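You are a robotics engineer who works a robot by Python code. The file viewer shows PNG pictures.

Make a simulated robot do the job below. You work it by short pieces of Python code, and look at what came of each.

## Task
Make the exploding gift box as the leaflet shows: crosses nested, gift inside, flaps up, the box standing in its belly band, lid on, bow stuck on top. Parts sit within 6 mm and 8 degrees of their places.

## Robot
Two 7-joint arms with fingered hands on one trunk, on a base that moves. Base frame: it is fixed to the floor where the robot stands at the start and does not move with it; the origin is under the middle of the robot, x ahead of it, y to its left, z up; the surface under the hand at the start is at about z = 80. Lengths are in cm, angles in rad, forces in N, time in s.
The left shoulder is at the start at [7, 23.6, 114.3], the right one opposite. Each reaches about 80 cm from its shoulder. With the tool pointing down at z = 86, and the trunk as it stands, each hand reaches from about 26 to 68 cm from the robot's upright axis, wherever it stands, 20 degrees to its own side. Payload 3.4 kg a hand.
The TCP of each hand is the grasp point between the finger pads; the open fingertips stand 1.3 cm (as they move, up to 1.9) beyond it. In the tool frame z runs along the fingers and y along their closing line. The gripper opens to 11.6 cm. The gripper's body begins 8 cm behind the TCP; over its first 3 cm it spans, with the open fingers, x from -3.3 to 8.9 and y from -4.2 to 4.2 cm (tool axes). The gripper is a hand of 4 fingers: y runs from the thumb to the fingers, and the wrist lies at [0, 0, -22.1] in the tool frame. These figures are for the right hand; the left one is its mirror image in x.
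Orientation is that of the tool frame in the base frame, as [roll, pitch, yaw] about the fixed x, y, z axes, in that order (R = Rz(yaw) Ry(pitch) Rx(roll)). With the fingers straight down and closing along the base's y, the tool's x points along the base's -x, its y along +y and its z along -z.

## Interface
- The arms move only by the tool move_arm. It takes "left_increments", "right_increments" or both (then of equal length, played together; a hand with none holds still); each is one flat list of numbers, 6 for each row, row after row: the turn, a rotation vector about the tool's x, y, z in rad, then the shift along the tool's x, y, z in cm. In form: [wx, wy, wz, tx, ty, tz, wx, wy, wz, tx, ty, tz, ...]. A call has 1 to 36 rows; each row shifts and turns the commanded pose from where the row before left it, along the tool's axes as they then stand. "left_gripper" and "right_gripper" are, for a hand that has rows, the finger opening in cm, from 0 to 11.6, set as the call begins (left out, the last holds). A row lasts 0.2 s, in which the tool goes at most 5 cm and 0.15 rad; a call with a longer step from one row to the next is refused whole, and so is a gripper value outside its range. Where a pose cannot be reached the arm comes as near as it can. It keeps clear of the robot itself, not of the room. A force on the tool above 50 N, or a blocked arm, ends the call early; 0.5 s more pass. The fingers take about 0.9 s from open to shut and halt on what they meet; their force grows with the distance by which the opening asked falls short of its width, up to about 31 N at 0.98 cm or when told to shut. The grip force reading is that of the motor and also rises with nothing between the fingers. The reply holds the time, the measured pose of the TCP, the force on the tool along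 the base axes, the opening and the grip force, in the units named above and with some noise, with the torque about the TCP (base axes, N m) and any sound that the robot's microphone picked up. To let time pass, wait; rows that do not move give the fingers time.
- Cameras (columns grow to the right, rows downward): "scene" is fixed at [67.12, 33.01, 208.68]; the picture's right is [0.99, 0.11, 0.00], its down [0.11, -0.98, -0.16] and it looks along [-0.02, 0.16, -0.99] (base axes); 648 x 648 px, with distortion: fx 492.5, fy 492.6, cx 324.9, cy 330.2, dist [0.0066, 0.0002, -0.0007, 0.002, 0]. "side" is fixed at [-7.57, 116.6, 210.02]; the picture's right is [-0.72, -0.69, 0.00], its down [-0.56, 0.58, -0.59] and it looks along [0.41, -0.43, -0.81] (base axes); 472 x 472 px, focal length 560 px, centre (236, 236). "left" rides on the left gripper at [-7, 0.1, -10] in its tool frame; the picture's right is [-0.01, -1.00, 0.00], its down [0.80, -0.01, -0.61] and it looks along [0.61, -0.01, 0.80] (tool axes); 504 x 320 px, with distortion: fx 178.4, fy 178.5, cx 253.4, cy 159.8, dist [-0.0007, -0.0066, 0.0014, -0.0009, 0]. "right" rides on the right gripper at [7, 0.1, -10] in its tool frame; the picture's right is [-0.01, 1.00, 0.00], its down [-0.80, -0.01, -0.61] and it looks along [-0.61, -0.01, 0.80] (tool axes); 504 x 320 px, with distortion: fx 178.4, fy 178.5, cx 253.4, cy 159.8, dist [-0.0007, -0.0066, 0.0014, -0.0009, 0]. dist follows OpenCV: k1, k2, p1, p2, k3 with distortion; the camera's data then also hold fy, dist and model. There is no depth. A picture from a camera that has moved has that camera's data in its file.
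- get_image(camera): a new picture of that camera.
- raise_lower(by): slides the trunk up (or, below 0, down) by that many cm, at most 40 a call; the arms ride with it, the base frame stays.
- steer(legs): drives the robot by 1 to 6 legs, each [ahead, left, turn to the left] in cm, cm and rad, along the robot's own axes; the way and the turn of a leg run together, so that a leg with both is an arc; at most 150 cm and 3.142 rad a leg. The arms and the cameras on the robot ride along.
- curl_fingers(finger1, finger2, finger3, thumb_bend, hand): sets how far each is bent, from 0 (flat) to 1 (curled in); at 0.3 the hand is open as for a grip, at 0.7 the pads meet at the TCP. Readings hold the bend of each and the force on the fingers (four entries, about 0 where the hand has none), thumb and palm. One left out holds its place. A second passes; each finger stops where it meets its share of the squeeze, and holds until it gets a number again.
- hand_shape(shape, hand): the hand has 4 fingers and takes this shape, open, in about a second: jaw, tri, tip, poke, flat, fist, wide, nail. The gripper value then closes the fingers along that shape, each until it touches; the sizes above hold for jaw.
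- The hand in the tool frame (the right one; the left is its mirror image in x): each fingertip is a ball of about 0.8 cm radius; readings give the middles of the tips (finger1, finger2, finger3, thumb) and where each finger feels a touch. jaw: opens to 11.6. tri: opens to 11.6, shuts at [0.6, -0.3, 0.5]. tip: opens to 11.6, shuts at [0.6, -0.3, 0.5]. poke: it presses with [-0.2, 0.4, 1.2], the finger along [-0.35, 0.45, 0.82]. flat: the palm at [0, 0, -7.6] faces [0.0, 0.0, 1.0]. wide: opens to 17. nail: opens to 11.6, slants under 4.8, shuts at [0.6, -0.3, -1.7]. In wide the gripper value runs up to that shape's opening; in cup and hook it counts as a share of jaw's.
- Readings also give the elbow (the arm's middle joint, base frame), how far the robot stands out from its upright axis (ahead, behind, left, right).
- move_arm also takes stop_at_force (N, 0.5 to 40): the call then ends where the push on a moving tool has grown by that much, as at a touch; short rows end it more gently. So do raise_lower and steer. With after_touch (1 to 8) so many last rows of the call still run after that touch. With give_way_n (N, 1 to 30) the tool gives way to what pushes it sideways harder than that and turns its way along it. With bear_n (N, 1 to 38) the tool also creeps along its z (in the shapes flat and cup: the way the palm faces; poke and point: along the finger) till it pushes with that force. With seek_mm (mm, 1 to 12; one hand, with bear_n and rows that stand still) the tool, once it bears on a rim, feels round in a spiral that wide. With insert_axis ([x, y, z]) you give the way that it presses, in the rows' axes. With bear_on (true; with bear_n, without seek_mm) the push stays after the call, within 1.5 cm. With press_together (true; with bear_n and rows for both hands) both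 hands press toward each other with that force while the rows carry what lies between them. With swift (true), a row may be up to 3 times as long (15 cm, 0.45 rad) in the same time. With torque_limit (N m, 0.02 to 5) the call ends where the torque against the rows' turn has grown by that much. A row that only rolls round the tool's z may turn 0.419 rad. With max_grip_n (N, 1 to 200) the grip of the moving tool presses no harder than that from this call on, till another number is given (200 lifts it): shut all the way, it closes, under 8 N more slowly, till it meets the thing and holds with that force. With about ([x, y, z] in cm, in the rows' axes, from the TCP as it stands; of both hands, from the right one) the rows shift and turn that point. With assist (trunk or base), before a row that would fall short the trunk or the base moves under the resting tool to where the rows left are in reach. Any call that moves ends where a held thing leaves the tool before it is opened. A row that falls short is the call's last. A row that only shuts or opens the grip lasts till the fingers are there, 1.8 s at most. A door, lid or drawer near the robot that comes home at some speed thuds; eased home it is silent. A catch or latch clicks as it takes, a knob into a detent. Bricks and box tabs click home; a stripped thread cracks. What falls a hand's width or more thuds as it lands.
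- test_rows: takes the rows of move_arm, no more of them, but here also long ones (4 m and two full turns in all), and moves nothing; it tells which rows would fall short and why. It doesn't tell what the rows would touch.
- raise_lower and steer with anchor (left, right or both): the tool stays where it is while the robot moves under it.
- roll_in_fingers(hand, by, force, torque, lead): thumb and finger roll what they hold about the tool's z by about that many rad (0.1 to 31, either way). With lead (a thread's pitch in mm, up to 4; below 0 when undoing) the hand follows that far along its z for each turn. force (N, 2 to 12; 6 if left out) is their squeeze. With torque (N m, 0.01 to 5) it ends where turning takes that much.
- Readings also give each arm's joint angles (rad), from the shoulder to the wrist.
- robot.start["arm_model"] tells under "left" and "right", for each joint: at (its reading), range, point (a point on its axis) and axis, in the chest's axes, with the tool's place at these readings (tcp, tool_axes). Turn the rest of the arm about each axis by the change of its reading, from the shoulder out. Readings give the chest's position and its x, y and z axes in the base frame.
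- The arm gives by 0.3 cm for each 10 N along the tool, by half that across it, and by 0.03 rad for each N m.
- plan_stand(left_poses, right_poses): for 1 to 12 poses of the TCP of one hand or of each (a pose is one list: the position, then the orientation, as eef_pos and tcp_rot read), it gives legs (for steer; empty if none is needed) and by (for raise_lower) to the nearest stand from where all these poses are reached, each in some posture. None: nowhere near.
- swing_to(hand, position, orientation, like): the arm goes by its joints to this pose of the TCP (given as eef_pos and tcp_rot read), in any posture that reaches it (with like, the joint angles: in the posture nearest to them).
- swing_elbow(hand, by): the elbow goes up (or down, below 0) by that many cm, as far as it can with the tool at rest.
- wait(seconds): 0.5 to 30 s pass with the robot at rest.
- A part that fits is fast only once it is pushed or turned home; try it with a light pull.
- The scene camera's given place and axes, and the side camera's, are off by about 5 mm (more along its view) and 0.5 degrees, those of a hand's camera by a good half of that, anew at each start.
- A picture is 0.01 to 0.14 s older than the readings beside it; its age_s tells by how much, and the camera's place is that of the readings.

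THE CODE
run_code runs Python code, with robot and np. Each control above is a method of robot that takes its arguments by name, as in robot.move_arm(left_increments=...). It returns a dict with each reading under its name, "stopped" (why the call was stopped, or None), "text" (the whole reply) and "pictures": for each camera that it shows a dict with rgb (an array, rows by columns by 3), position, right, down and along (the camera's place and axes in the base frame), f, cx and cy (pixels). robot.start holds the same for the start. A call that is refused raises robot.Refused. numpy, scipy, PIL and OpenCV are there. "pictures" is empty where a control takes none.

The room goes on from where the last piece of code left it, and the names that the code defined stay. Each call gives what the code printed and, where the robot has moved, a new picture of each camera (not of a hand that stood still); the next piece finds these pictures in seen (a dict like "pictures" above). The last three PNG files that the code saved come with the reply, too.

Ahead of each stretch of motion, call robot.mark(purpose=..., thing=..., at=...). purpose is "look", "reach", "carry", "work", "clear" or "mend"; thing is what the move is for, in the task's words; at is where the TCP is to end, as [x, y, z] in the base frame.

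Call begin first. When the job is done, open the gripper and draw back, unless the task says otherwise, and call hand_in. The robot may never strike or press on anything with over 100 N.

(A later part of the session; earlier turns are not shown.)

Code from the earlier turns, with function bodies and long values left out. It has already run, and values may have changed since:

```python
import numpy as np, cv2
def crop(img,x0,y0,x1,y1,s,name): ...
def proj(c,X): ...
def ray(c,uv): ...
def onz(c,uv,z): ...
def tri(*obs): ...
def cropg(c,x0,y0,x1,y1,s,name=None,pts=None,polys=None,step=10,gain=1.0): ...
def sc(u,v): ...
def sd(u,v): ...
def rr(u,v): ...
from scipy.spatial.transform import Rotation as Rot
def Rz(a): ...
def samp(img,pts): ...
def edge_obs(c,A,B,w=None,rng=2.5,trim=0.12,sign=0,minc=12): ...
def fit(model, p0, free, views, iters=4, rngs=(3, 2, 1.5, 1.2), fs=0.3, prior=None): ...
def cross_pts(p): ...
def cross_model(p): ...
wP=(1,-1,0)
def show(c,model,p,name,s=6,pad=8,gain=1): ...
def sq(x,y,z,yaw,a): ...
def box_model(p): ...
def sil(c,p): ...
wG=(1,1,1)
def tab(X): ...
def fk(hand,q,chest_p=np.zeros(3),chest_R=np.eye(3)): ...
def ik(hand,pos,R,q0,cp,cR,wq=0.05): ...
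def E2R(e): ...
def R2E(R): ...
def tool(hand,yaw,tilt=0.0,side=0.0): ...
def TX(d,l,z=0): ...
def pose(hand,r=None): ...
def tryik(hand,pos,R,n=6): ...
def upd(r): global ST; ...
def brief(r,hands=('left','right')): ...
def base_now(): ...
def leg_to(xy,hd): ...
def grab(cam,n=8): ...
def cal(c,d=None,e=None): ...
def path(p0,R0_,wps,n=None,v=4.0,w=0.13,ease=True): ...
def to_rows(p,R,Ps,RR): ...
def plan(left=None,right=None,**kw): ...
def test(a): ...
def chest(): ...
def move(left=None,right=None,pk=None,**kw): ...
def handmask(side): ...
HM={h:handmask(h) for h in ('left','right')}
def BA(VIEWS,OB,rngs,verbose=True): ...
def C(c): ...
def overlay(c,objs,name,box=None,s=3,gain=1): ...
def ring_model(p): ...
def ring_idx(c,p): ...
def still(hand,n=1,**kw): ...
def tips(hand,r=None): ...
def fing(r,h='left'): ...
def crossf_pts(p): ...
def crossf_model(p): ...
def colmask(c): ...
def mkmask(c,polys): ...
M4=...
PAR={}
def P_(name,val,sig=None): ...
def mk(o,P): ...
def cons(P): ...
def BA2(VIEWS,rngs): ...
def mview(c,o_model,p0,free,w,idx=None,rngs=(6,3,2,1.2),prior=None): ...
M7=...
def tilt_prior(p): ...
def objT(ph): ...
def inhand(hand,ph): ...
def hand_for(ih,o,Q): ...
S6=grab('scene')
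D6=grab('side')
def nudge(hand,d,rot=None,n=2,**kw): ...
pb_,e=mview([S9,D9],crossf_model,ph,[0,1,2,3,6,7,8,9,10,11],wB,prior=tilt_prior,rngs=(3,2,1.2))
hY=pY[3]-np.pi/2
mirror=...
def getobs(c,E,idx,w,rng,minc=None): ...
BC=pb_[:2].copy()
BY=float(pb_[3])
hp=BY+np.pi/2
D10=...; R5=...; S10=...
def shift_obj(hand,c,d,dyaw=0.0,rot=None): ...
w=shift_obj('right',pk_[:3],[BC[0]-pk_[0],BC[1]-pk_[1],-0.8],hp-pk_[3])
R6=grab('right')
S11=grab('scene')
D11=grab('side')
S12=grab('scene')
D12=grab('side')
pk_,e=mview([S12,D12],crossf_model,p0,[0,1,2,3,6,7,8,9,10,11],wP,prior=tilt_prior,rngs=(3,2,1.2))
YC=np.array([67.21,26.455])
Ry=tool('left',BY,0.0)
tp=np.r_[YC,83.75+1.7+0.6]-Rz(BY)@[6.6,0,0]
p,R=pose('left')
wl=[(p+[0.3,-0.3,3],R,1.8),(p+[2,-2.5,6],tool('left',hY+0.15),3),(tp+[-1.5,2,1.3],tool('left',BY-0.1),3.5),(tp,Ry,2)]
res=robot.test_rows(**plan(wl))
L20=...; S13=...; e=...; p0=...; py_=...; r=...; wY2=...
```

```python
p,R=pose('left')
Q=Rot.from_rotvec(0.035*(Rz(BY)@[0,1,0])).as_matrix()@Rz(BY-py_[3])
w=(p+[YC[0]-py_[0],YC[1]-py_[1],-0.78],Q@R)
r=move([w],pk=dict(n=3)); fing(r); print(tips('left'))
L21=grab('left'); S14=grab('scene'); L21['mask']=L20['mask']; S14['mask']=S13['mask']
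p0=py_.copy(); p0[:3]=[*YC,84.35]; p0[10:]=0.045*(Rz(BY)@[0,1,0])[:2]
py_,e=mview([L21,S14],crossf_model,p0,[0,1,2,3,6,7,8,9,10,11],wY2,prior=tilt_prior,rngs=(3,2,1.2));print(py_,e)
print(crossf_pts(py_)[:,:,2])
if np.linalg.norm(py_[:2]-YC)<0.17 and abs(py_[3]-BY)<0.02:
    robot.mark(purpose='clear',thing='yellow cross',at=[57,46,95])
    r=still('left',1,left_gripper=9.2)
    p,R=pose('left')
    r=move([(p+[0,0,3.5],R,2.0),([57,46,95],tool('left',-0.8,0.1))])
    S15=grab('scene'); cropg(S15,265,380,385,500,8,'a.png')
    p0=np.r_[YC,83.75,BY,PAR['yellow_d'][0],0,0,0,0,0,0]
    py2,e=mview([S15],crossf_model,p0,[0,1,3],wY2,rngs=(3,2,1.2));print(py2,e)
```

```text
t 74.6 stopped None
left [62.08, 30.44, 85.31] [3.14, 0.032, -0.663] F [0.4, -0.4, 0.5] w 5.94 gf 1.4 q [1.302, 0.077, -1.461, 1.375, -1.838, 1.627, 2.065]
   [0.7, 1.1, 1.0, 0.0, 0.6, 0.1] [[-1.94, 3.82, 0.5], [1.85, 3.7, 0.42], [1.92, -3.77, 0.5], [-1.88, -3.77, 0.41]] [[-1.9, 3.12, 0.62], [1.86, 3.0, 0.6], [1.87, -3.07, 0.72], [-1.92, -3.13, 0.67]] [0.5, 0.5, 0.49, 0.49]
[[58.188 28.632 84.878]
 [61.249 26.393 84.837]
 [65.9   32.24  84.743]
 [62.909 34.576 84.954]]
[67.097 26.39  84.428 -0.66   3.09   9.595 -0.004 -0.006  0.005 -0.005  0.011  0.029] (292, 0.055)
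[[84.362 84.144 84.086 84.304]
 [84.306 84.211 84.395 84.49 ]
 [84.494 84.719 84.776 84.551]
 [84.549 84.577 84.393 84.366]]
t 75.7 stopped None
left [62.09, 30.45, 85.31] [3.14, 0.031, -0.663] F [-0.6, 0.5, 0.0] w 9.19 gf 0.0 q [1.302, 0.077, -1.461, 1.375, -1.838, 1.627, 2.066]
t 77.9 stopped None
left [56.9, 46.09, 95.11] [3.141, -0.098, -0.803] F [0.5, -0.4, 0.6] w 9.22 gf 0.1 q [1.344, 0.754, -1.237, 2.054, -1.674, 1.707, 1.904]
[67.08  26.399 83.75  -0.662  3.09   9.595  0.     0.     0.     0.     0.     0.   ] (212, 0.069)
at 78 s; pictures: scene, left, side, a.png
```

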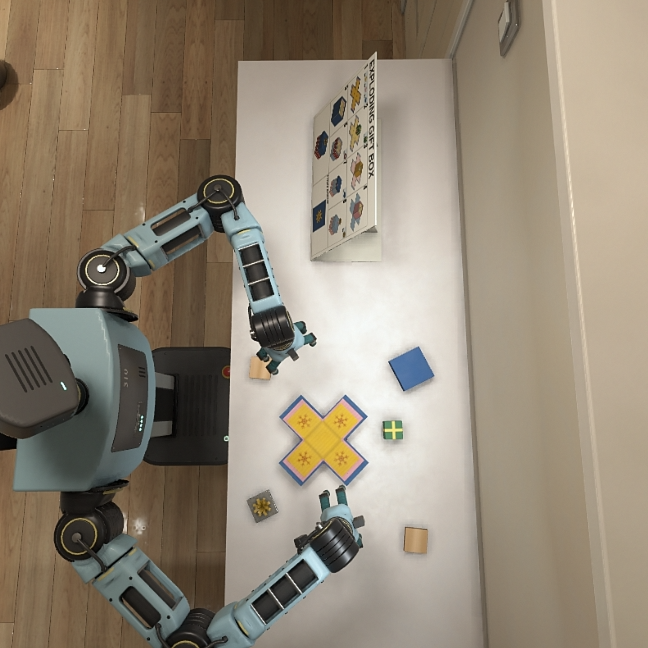

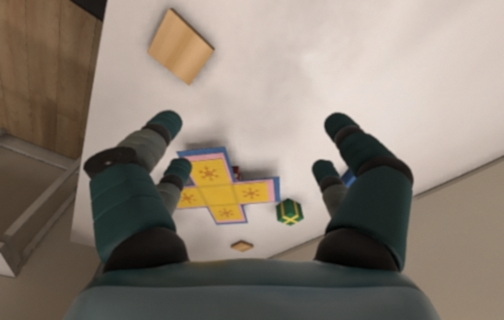

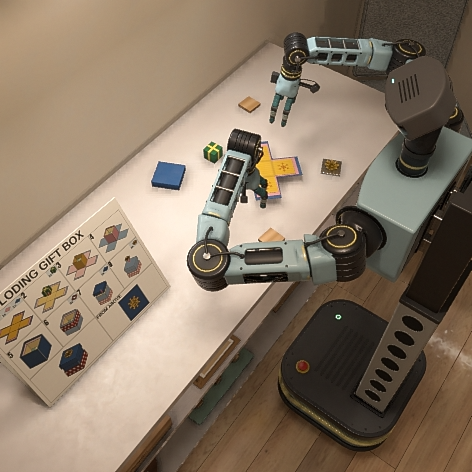

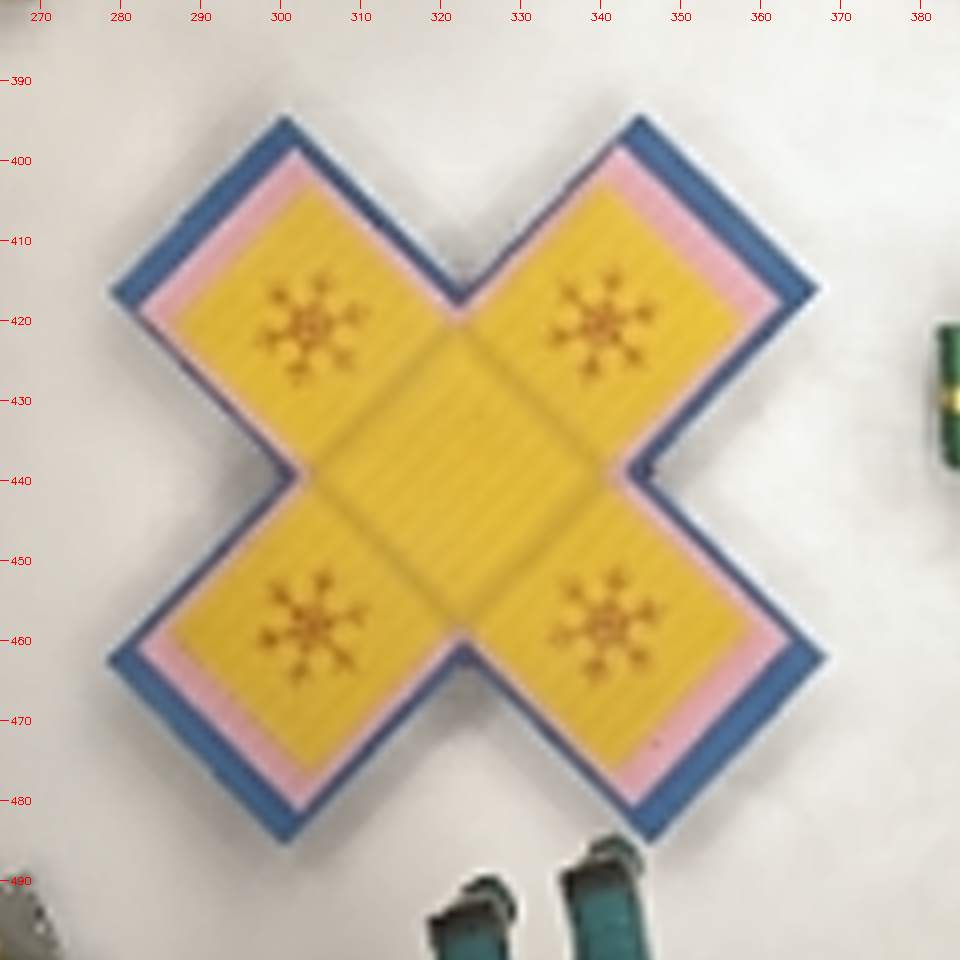

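```python
pG=PAR['gift'][0].copy()
def grip_pose(hand,c,yaw,tilt):
    R=tool(hand,yaw,tilt); return np.array(c,float)-R@[0,0,0.5],R
for tl in (0.18,0.22,0.26,0.3):
    g,RG=grip_pose('right',[pG[0],pG[1],82.4],pG[3],tl)
    wr=[(g-RG@[0,0,5.5],RG),(g,RG,2)]
    res=robot.test_rows(**plan(None,wr)); print(tl,res['text'][:200])
    if 'every row' in res['text']: break
tl+=0.02; g,RG=grip_pose('right',[pG[0],pG[1],82.4],pG[3],tl)
robot.mark(purpose='reach',thing='gift',at=[float(x) for x in g])
r=move(None,[(g-RG@[0,0,7]+[0,-2,0.5],RG),(g-RG@[0,0,4.0],RG,2.5)],right_gripper=6.6); print(tips('right'))
R7=grab('right'); mkmask(R7,mirror(M7)); R7['mask']|=HM['right']
pG2,e=mview([R7],box_model,pG,[0,1,3],wG,idx=lambda c,p:sil(c,p)[0],rngs=(4,2,1.5)); print(pG2,e)
print(mview([R7],box_model,pG,[0,1,3,4],(1,0,1),idx=lambda c,p:[0,1,3,2],rngs=(4,2,1.5)))
overlay(R7,[(box_model,pG2)],'a.png',(170,50,340,220),6,gain=1.3)
```

```text
0.18 right hand would fall short: row 11 (row 11: the arm is stretched; short by 1.4 cm and 0.0 rad; the last pose is in reach with the trunk moved by -5.0 cm; with assist the robot looks for a place from 
0.22 every row is in reach
right fingertips at the last pose, as now bent (base frame): [[81.4, 35.8, 82.1], [85.1, 36.3, 82.9], [86.6, 25.6, 82.9], [83.0, 25.1, 82.0]]
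t 80.9 stopped None
right [83.0, 30.55, 86.88] [3.14, 0.238, -3.001] F [-0.6, 0.0, 0.3] w 6.62 gf 0.0 q [1.426, 0.108, -1.485, 0.757, -1.866, 1.316, 2.222]
[[80.694 34.375 85.979]
 [84.283 34.893 86.941]
 [85.479 26.821 86.807]
 [81.896 26.254 85.937]]
[84.109 30.722 84.022  0.144  2.153  3.922] (156, 0.12)
(array([84.111, 30.722, 84.022,  0.147,  2.158,  3.922]), (105, 0.168))
at 81 s; pictures: scene, right, side, a.png
```

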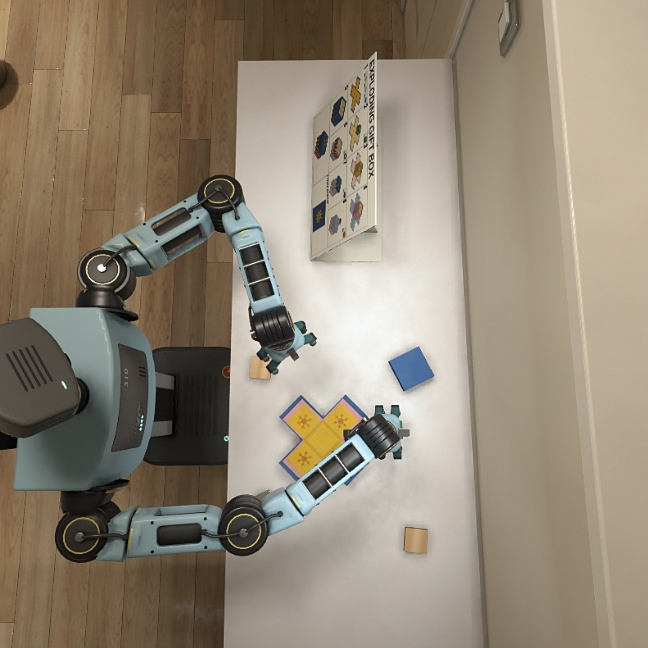

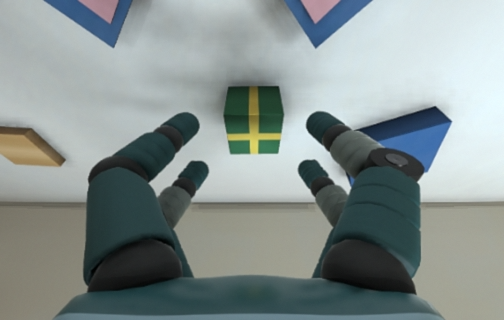

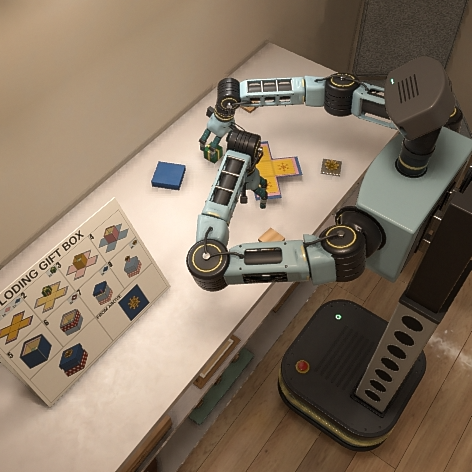

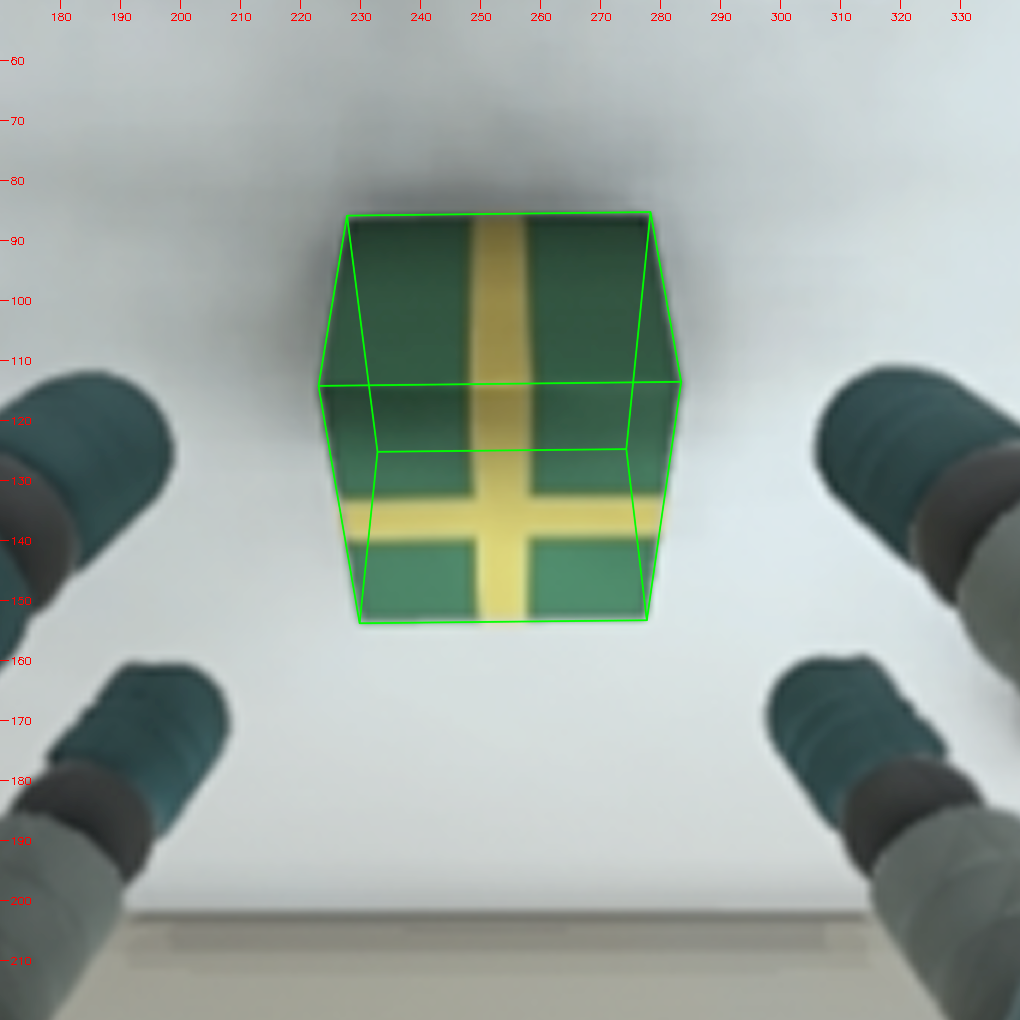

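```python
g,RG=grip_pose('right',[84.14,30.73,82.4],0.143,tl)
r=move(None,[(g,RG)],pk=dict(v=1.5)); print(g,tips('right'),tips('right').mean(0))
err=np.array([84.14,30.73])-tips('right').mean(0)[:2]
if np.linalg.norm(err)>0.17: r=nudge('right',[*err*0.8,0]); print(tips('right').mean(0))
r=still('right',2,right_gripper=4.05,max_grip_n=5); fing(r,'right')
R8=grab('right'); cropg(R8,170,50,340,220,6,'a.png',gain=1.3)
```

```text
t 82.2 stopped None
right [84.07, 30.75, 82.85] [3.14, 0.238, -3.001] F [0.3, -1.0, 0.7] w 6.62 gf 0.0 q [1.368, -0.017, -1.492, 0.506, -1.864, 1.222, 2.107]
[84.022 30.713 82.886] [[81.764 34.575 81.949]
 [85.353 35.093 82.911]
 [86.549 27.021 82.777]
 [82.966 26.454 81.907]] [84.158 30.786 82.386]
t 83.3 stopped None
right [84.07, 30.76, 82.84] [3.14, 0.238, -3.001] F [-0.1, 0.0, 0.1] w 4.2 gf 4.8 q [1.368, -0.017, -1.492, 0.506, -1.864, 1.222, 2.107]
   [3.3, 3.5, 3.2, 0.0, 3.8, 0.0] [[1.96, 2.78, 0.41], [-1.88, 2.87, 0.4], [-1.85, -2.81, 0.43], [1.89, -2.81, 0.43]] [[1.95, 2.16, 0.41], [-1.9, 2.3, 0.43], [-1.93, -2.13, 0.38], [1.93, -2.24, 0.34]] [0.56, 0.56, 0.57, 0.55]
at 83 s; pictures: scene, right, side, a.png
```

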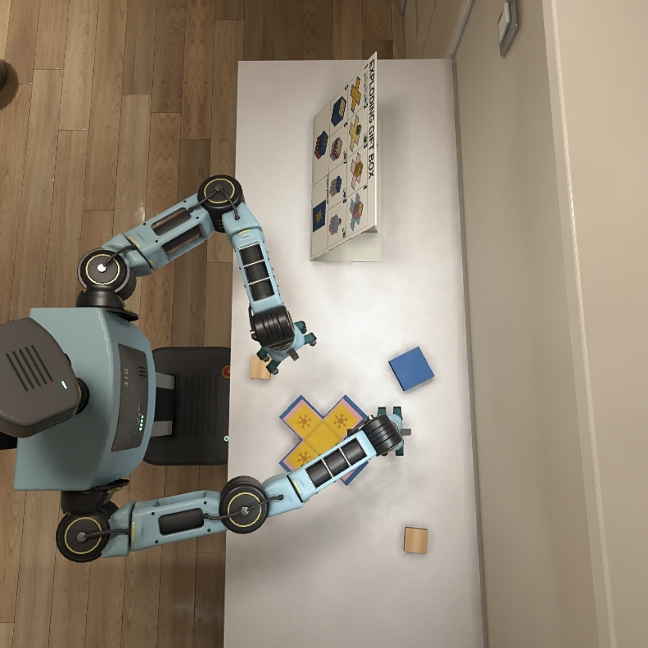

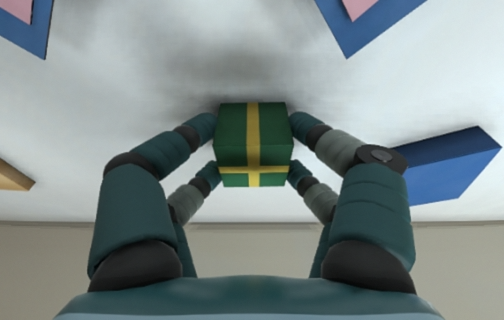

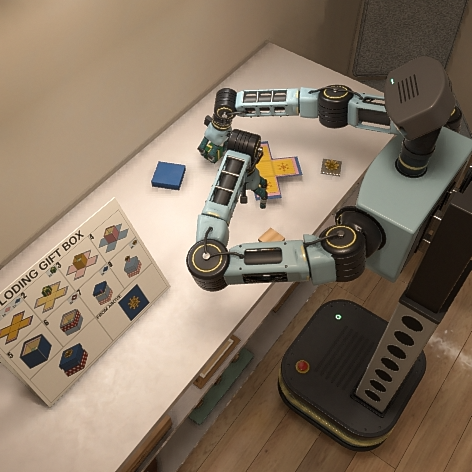

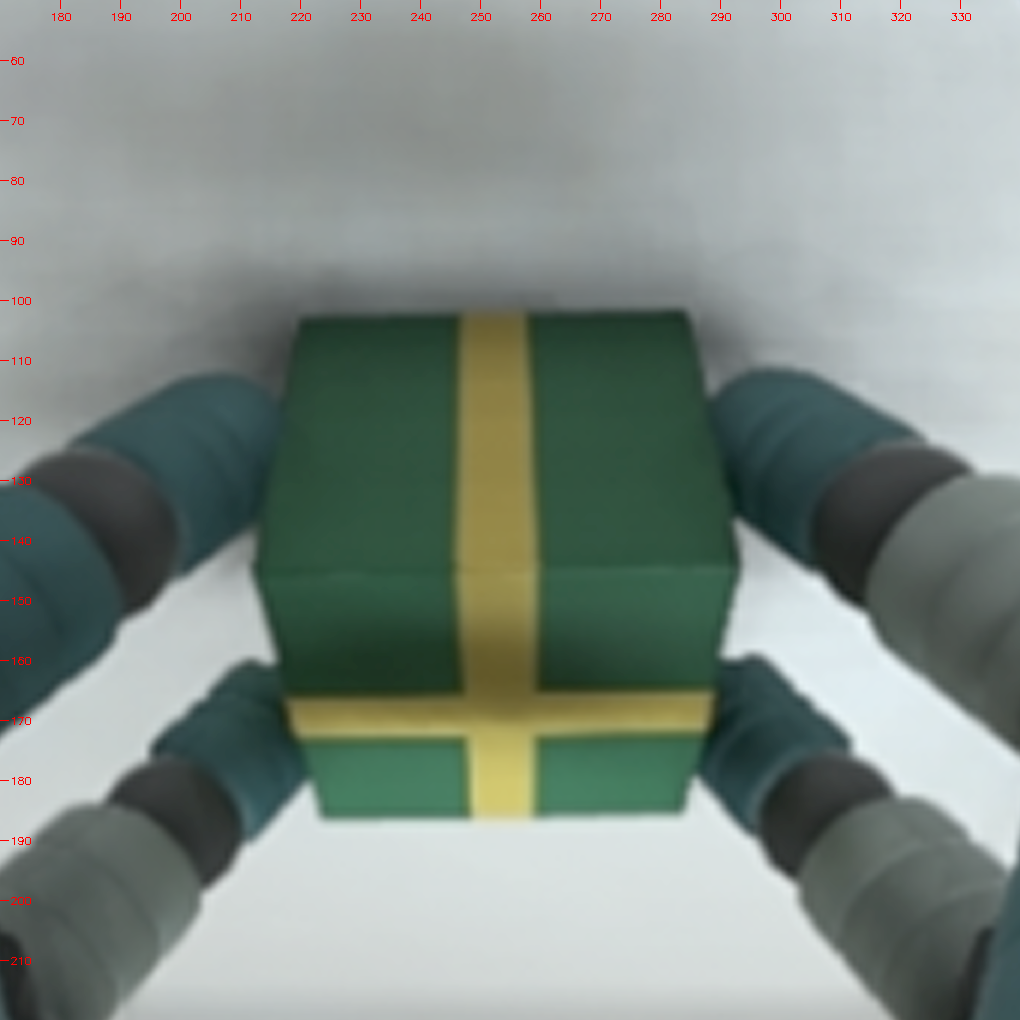

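```python
p,R=pose('right'); gc=np.array([84.14,30.75,84.02]); IHg=(R.T@(gc-p),R.T@Rz(0.145))
GC=np.array([67.17,26.42])
tp,tR=hand_for(IHg,[*GC,83.75+3.92+1.0],Rz(hp))
robot.mark(purpose='carry',thing='gift',at=[float(tp[0]),float(tp[1]),float(tp[2]-1)])
wr=[(p+[-0.3,0,3],R,2),(p+[-3,-0.7,6.2],tool('right',0.25,tl),3),(tp+[2,0.5,1.8],tool('right',hp-0.1,tl),3),(tp,tR,1.5)]
res=robot.test_rows(**plan(None,wr)); print(res['text'])
if 'every row' in res['text']:
    r=move(None,wr); fing(r,'right')
    R9=grab('right'); S16=grab('scene'); D16=grab('side'); mkmask(R9,mirror(M4))
    p0=np.r_[GC,88.67,hp,pG[4:6]]
    pg,e=mview([R9],box_model,p0,[0,1,2,3],(1,0.3,0),idx=lambda c,p:sil(c,p)[0],rngs=(4,2,1.5)); print(pg,e)
    overlay(R9,[(box_model,pg),(crossf_model,py2)],'a.png',(120,20,390,260),4,gain=1.3); overlay(S16,[(box_model,pg)],'b.png',(265,380,385,500),8)
```

```text
every row is in reach
right fingertips at the last pose, as now bent (base frame): [[63.7, 26.6, 86.6], [65.9, 29.6, 87.5], [70.4, 26.1, 87.5], [68.2, 23.2, 86.6]]
t 86.9 stopped None
right [67.03, 26.21, 87.51] [-3.141, 0.24, -2.233] F [0.3, 0.2, -1.4] w 4.12 gf 4.0 q [1.398, 0.719, -1.525, 1.829, -1.794, 1.309, 1.902]
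   [3.2, 2.9, 2.8, 0.1, 3.2, 0.0] [[1.82, 2.88, 0.64], [-1.82, 2.91, 0.48], [-1.85, -2.81, 0.43], [1.89, -2.81, 0.43]] [[1.86, 2.22, 0.45], [-1.87, 2.26, 0.49], [-1.92, -2.14, 0.45], [1.91, -2.16, 0.4]] [0.56, 0.56, 0.56, 0.56]
[66.746 26.025 89.183  0.924  2.153  3.922] (47, 0.085)
at 87 s; pictures: scene, right, side, a.png, b.png
```

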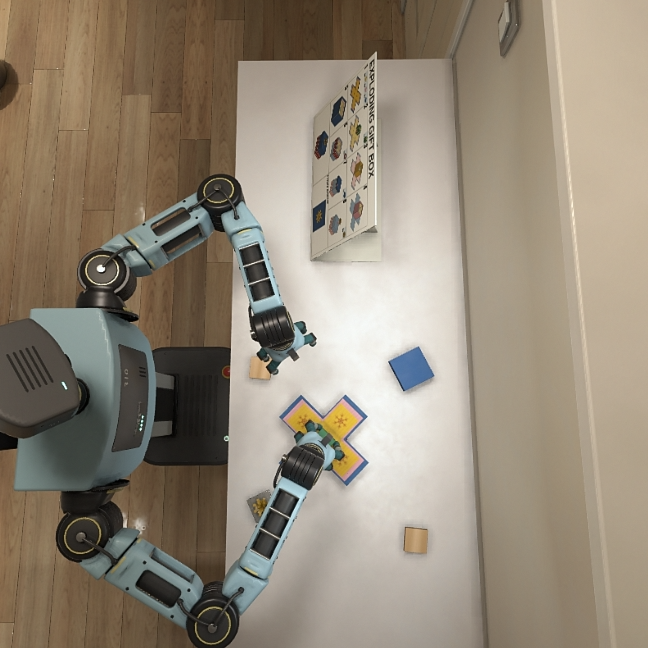

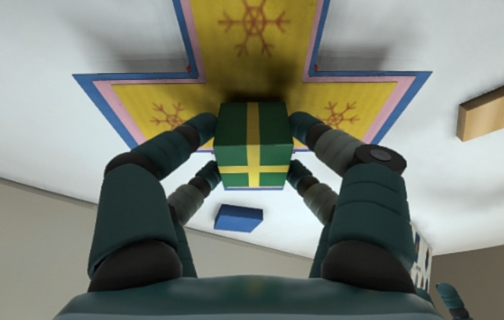

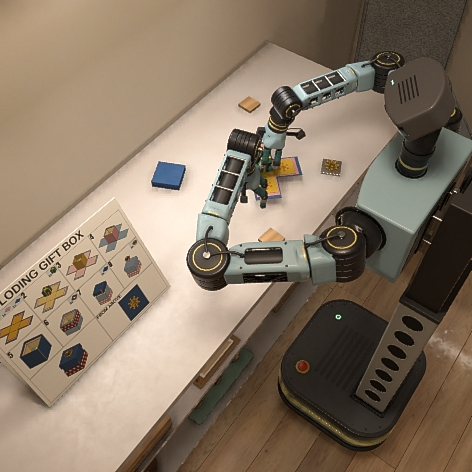

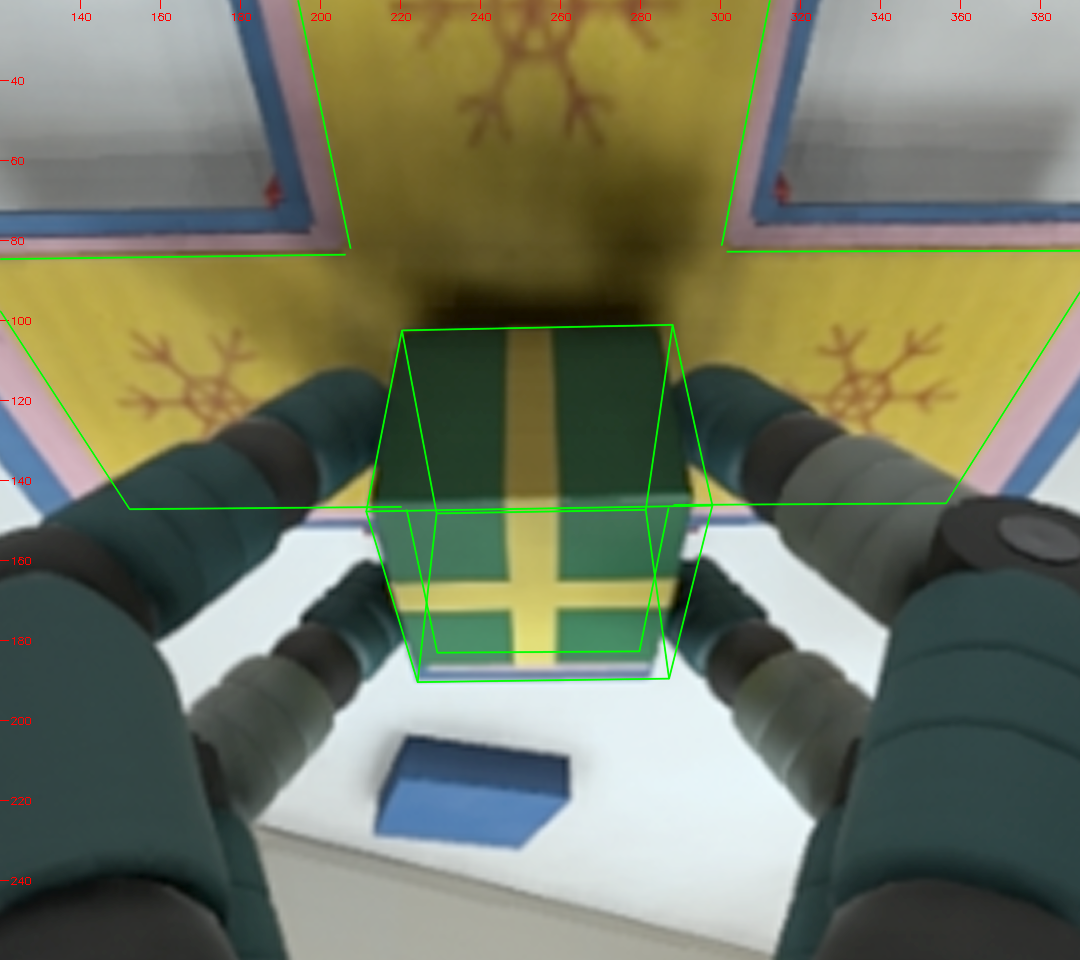

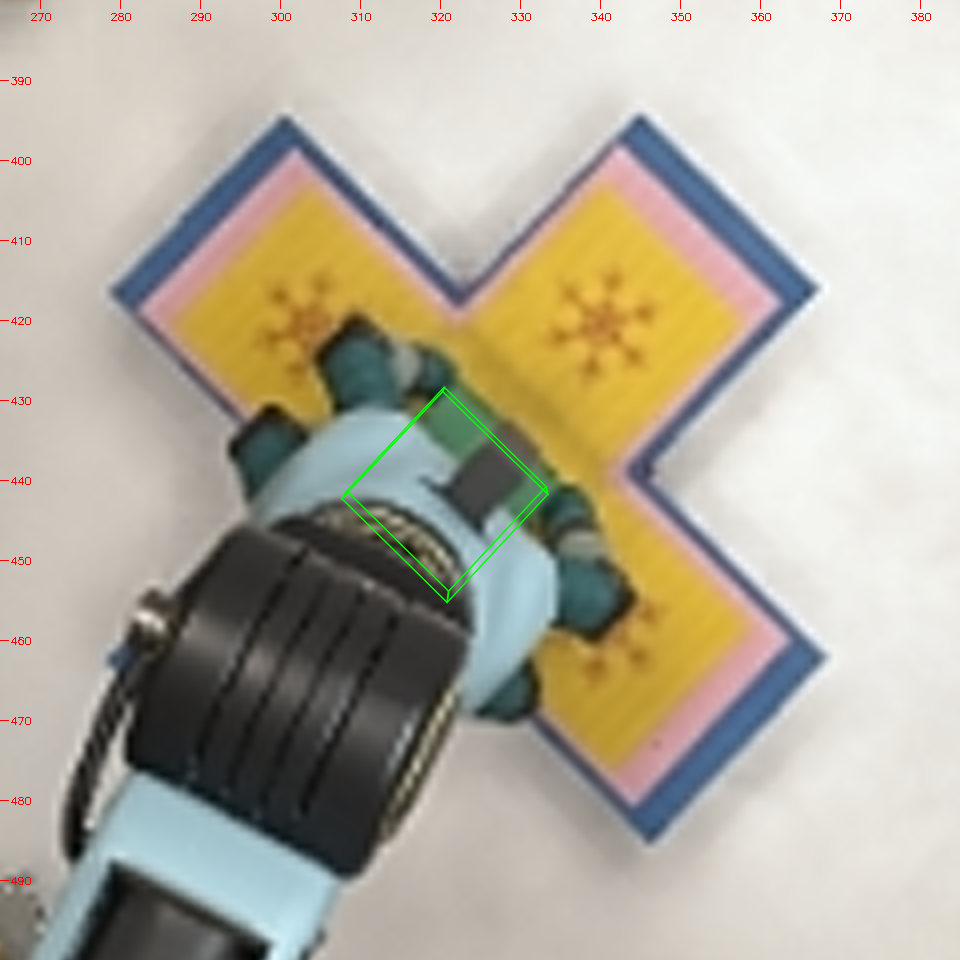

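```python
p,R=pose('right'); gnow=p+R@IHg[0]; print(gnow)
yv,e=mview([R9],crossf_model,py2,[0,1,2,3],wY2,idx=[2,3,5,6,8,9],rngs=(3,2,1.2)); print(yv,e)
d=[GC[0]-gnow[0],GC[1]-gnow[1],(83.74+3.92)-gnow[2]+0.05]; print(d)
r=nudge('right',d,n=4,stop_at_force=2.0); fing(r,'right')
p,R=pose('right'); print(p+R@IHg[0])
r=still('right',1,right_gripper=6.6)
robot.mark(purpose='clear',thing='gift',at=[67.2,26.4,91.5])
Rv=tool('right',hp,0.0)
r=move(None,[(p-R@[0,0,3.0],R,2.0),([*GC,91.5],Rv,2.0)])
R10=grab('right'); S17=grab('scene'); D17=grab('side')
p0=np.r_[GC,87.67,hp,pG[4:6]]
overlay(R10,[(box_model,p0),(crossf_model,py2)],'a.png',(120,20,390,260),4,gain=1.3)
```

```text
[67.084 26.251 88.69 ]
[67.793 30.406 76.824 -0.664  3.09   9.595  0.     0.     0.     0.     0.     0.   ] (71, 0.032)
[np.float64(0.0861077112684967), np.float64(0.1689136865426626), np.float64(-0.9801726721381783)]
t 88.6 stopped stopped in row 4 (right hand): the force on the tool changed by as much as was asked; the commanded pose now lies on the row's line, as far along as the tool got
right [66.89, 26.36, 86.62] [3.141, 0.241, -2.23] F [-1.0, 0.4, -0.6] w 4.14 gf 4.3 q [1.384, 0.712, -1.532, 1.82, -1.81, 1.295, 1.904]
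   [3.5, 3.6, 3.4, 0.0, 4.1, 0.0] [[1.88, 2.8, 0.38], [-1.9, 2.83, 0.36], [-1.85, -2.81, 0.43], [1.89, -2.81, 0.43]] [[1.88, 2.12, 0.4], [-1.9, 2.19, 0.3], [-1.92, -2.23, 0.41], [1.92, -2.22, 0.42]] [0.56, 0.56, 0.56, 0.56]
[66.944 26.399 87.8  ]
t 89.8 stopped None
right [66.89, 26.36, 86.63] [3.141, 0.24, -2.232] F [0.1, 0.2, -0.6] w 6.46 gf 0.0 q [1.384, 0.712, -1.532, 1.82, -1.81, 1.295, 1.904]
t 91.2 stopped None
right [67.37, 26.5, 91.57] [-3.138, -0.002, -2.23] F [0.3, 0.3, 0.0] w 6.49 gf 0.1 q [1.51, 0.522, -1.51, 1.593, -1.627, 1.602, 1.85]
at 91 s; pictures: scene, right, side, a.png
```

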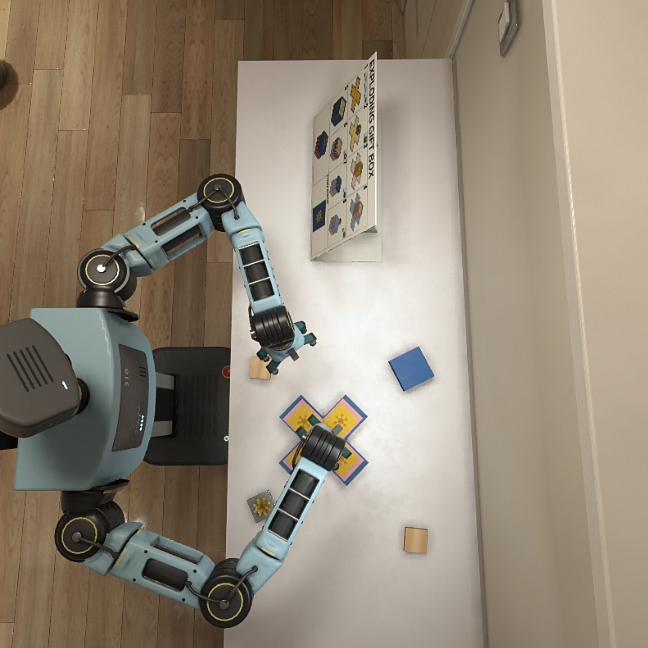

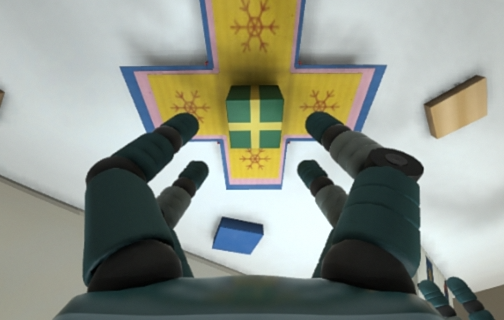

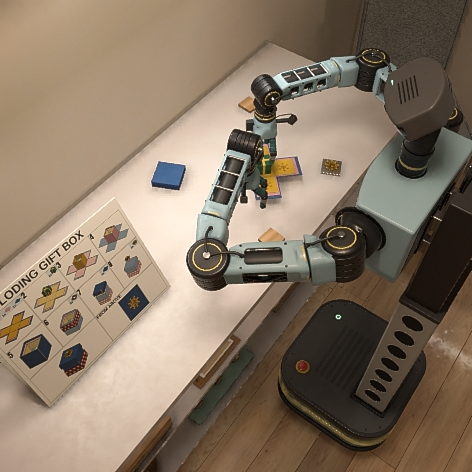

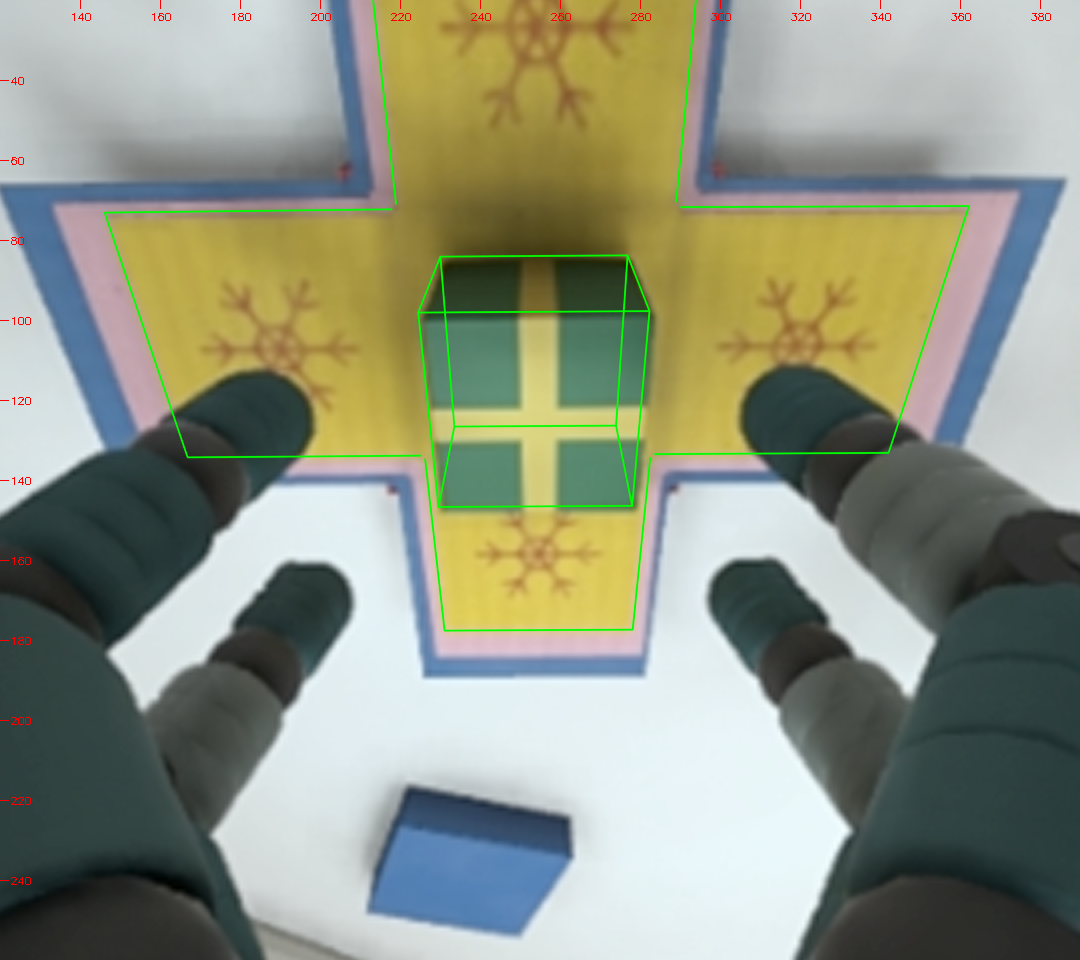

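```python
robot.mark(purpose='work',thing='flaps',at=[67.2,26.4,85.8])
r=upd(robot.hand_shape(shape='fist',hand='right')); brief(r,['right']); fing(r,'right'); print(tips('right'))
R11=grab('right'); D18=grab('side'); S18=grab('scene')
cropg(R11,60,20,440,320,3,'a.png',gain=1.4,step=20); cropg(D18,235,105,315,205,9,'b.png',gain=1.3)
```

```text
t 92.8 stopped None
right [67.4, 26.48, 91.55] [-3.136, 0.0, -2.23] F [0.0, -0.1, -1.3] w 0.02 gf 0.1 q [1.51, 0.524, -1.51, 1.593, -1.628, 1.602, 1.85]
   [0.1, 0.0, 0.1, 0.0, 0.0, 0.0] [[1.95, -1.87, -0.45], [-1.88, 0.3, 1.01], [-1.92, -0.41, 1.04], [1.92, -2.59, 1.38]] None [0.83, 0.7, 0.69, 0.7]
[[67.682 23.795 92.01 ]
 [68.319 28.146 90.538]
 [68.905 27.743 90.512]
 [68.277 23.371 90.185]]
at 93 s; pictures: scene, right, side, a.png, b.png
```

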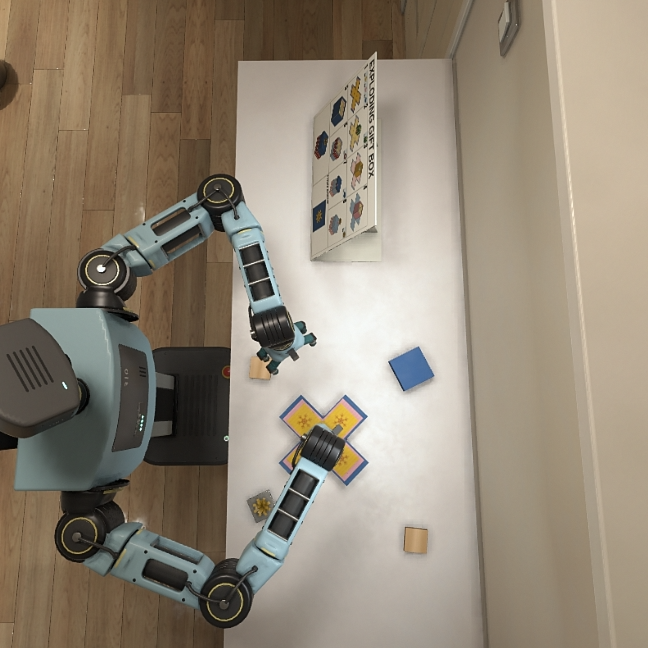

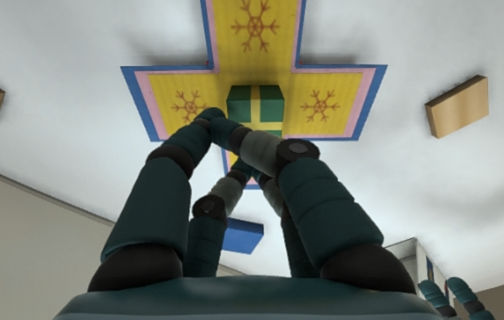

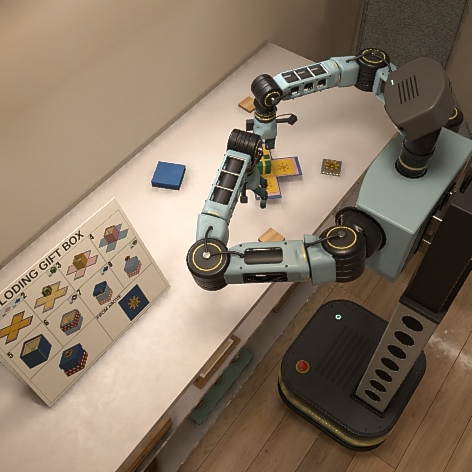

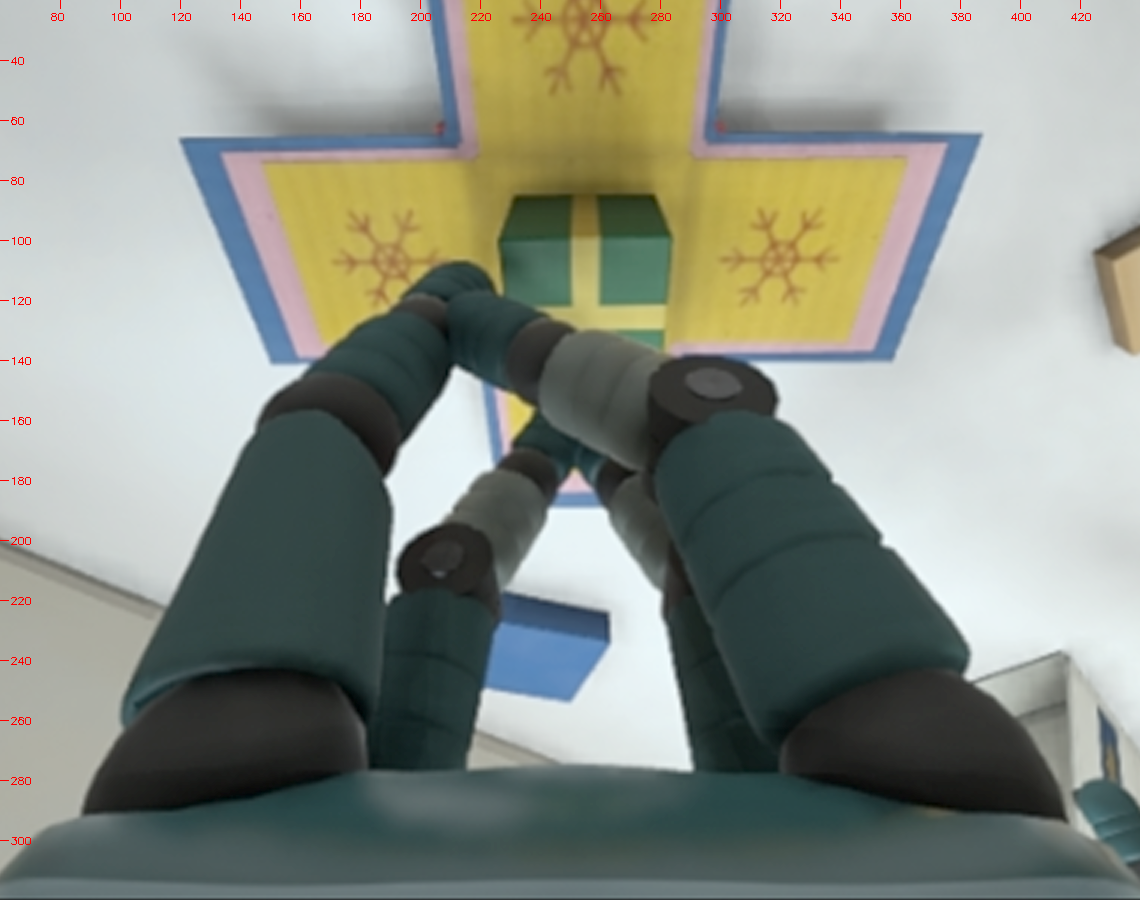

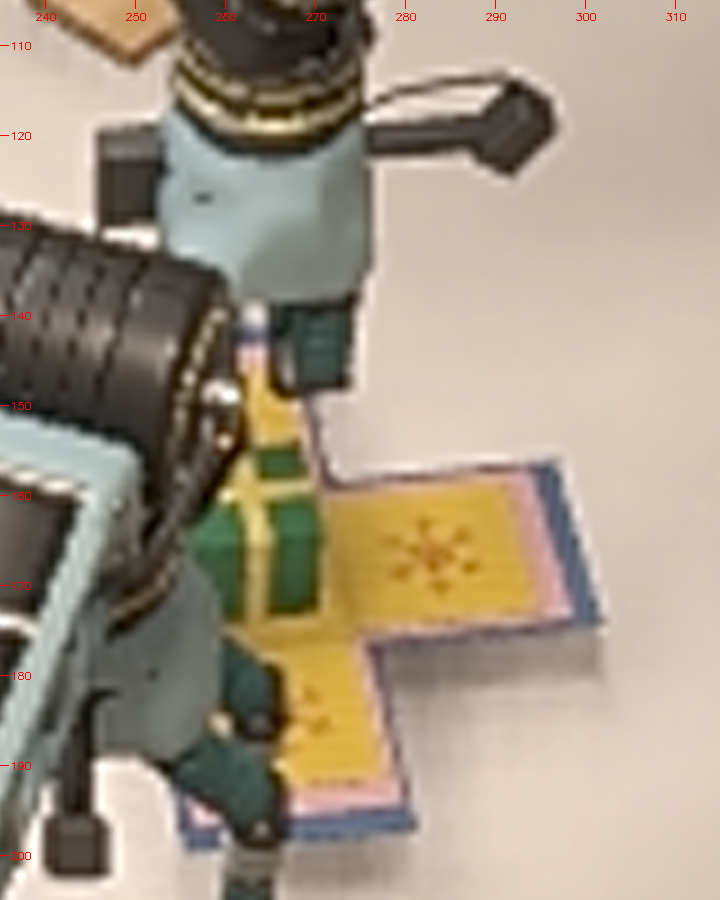

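```python
def tool_pt(c,hand,uv,x,r):
    cc=C(c); p,R=r; o=R.T@(cc['position']-p); d=ray(cc,uv)@R
    return o+d*((x-o[0])/d[:,0])[:,None]
pr=pose('right')
# camera in the tool frame is the same in every picture: use the present one
print('fist knuckle f1',tool_pt(R11,'right',[[298,148]],2.9,pr),'thumb',tool_pt(R11,'right',[[168,163]],2.0,pr),'f3',tool_pt(R11,'right',[[208,204]],-0.9,pr))
print('bases',tool_pt(R11,'right',[[138,275],[362,275]],2.0,pr))
print('open 4.1 knuckle',tool_pt(R11,'right',[[378,155]],2.9,pr),'6.5',tool_pt(R11,'right',[[396,158]],2.9,pr),'9.0',tool_pt(R11,'right',[[405,162]],2.9,pr),'11.6',tool_pt(R11,'right',[[397,160]],2.9,pr))
print('dip 4.1',tool_pt(R11,'right',[[315,135]],2.2,pr))
```

```text
fist knuckle f1 [[ 2.9    2.089 -3.551]] thumb [[ 2.    -3.517 -3.28 ]] f3 [[-0.9   -2.22  -3.239]]
bases [[ 2.    -2.578 -7.747]
 [ 2.     2.92  -7.797]]
open 4.1 knuckle [[ 2.9    5.017 -4.082]] 6.5 [[ 2.9    5.579 -4.28 ]] 9.0 [[ 2.9    5.751 -4.523]] 11.6 [[ 2.9    5.538 -4.401]]
dip 4.1 [[ 2.2    3.545 -1.284]]
at 93 s; pictures: none, as the robot has not moved
```

```python
r=upd(robot.curl_fingers(hand='right',finger1=0.7,finger2=0.7,finger3=0.7,thumb_bend=0.7)); brief(r,['right']); fing(r,'right'); print(tips('right'), r['right_shape'])
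R12=grab('right')
cropg(R12,60,20,440,320,3,'a.png',gain=1.4,step=20)
```

```text
t 94.2 stopped None
right [67.39, 26.48, 91.55] [-3.138, -0.001, -2.233] F [0.1, -1.0, -0.5] w 1.06 gf 0.0 q [1.51, 0.524, -1.51, 1.593, -1.628, 1.602, 1.852]
   [0.1, 0.0, 0.0, 0.0, 0.0, 0.1] [[1.9, -2.29, -1.18], [-1.9, 1.01, 0.91], [-1.82, -1.14, 0.97], [1.94, -3.09, 1.23]] None [0.87, 0.67, 0.66, 0.31]
[[68.025 23.577 92.74 ]
 [67.764 28.597 90.634]
 [69.41  27.211 90.582]
 [68.637 23.046 90.333]] fingers
at 94 s; pictures: scene, right, side, a.png
```

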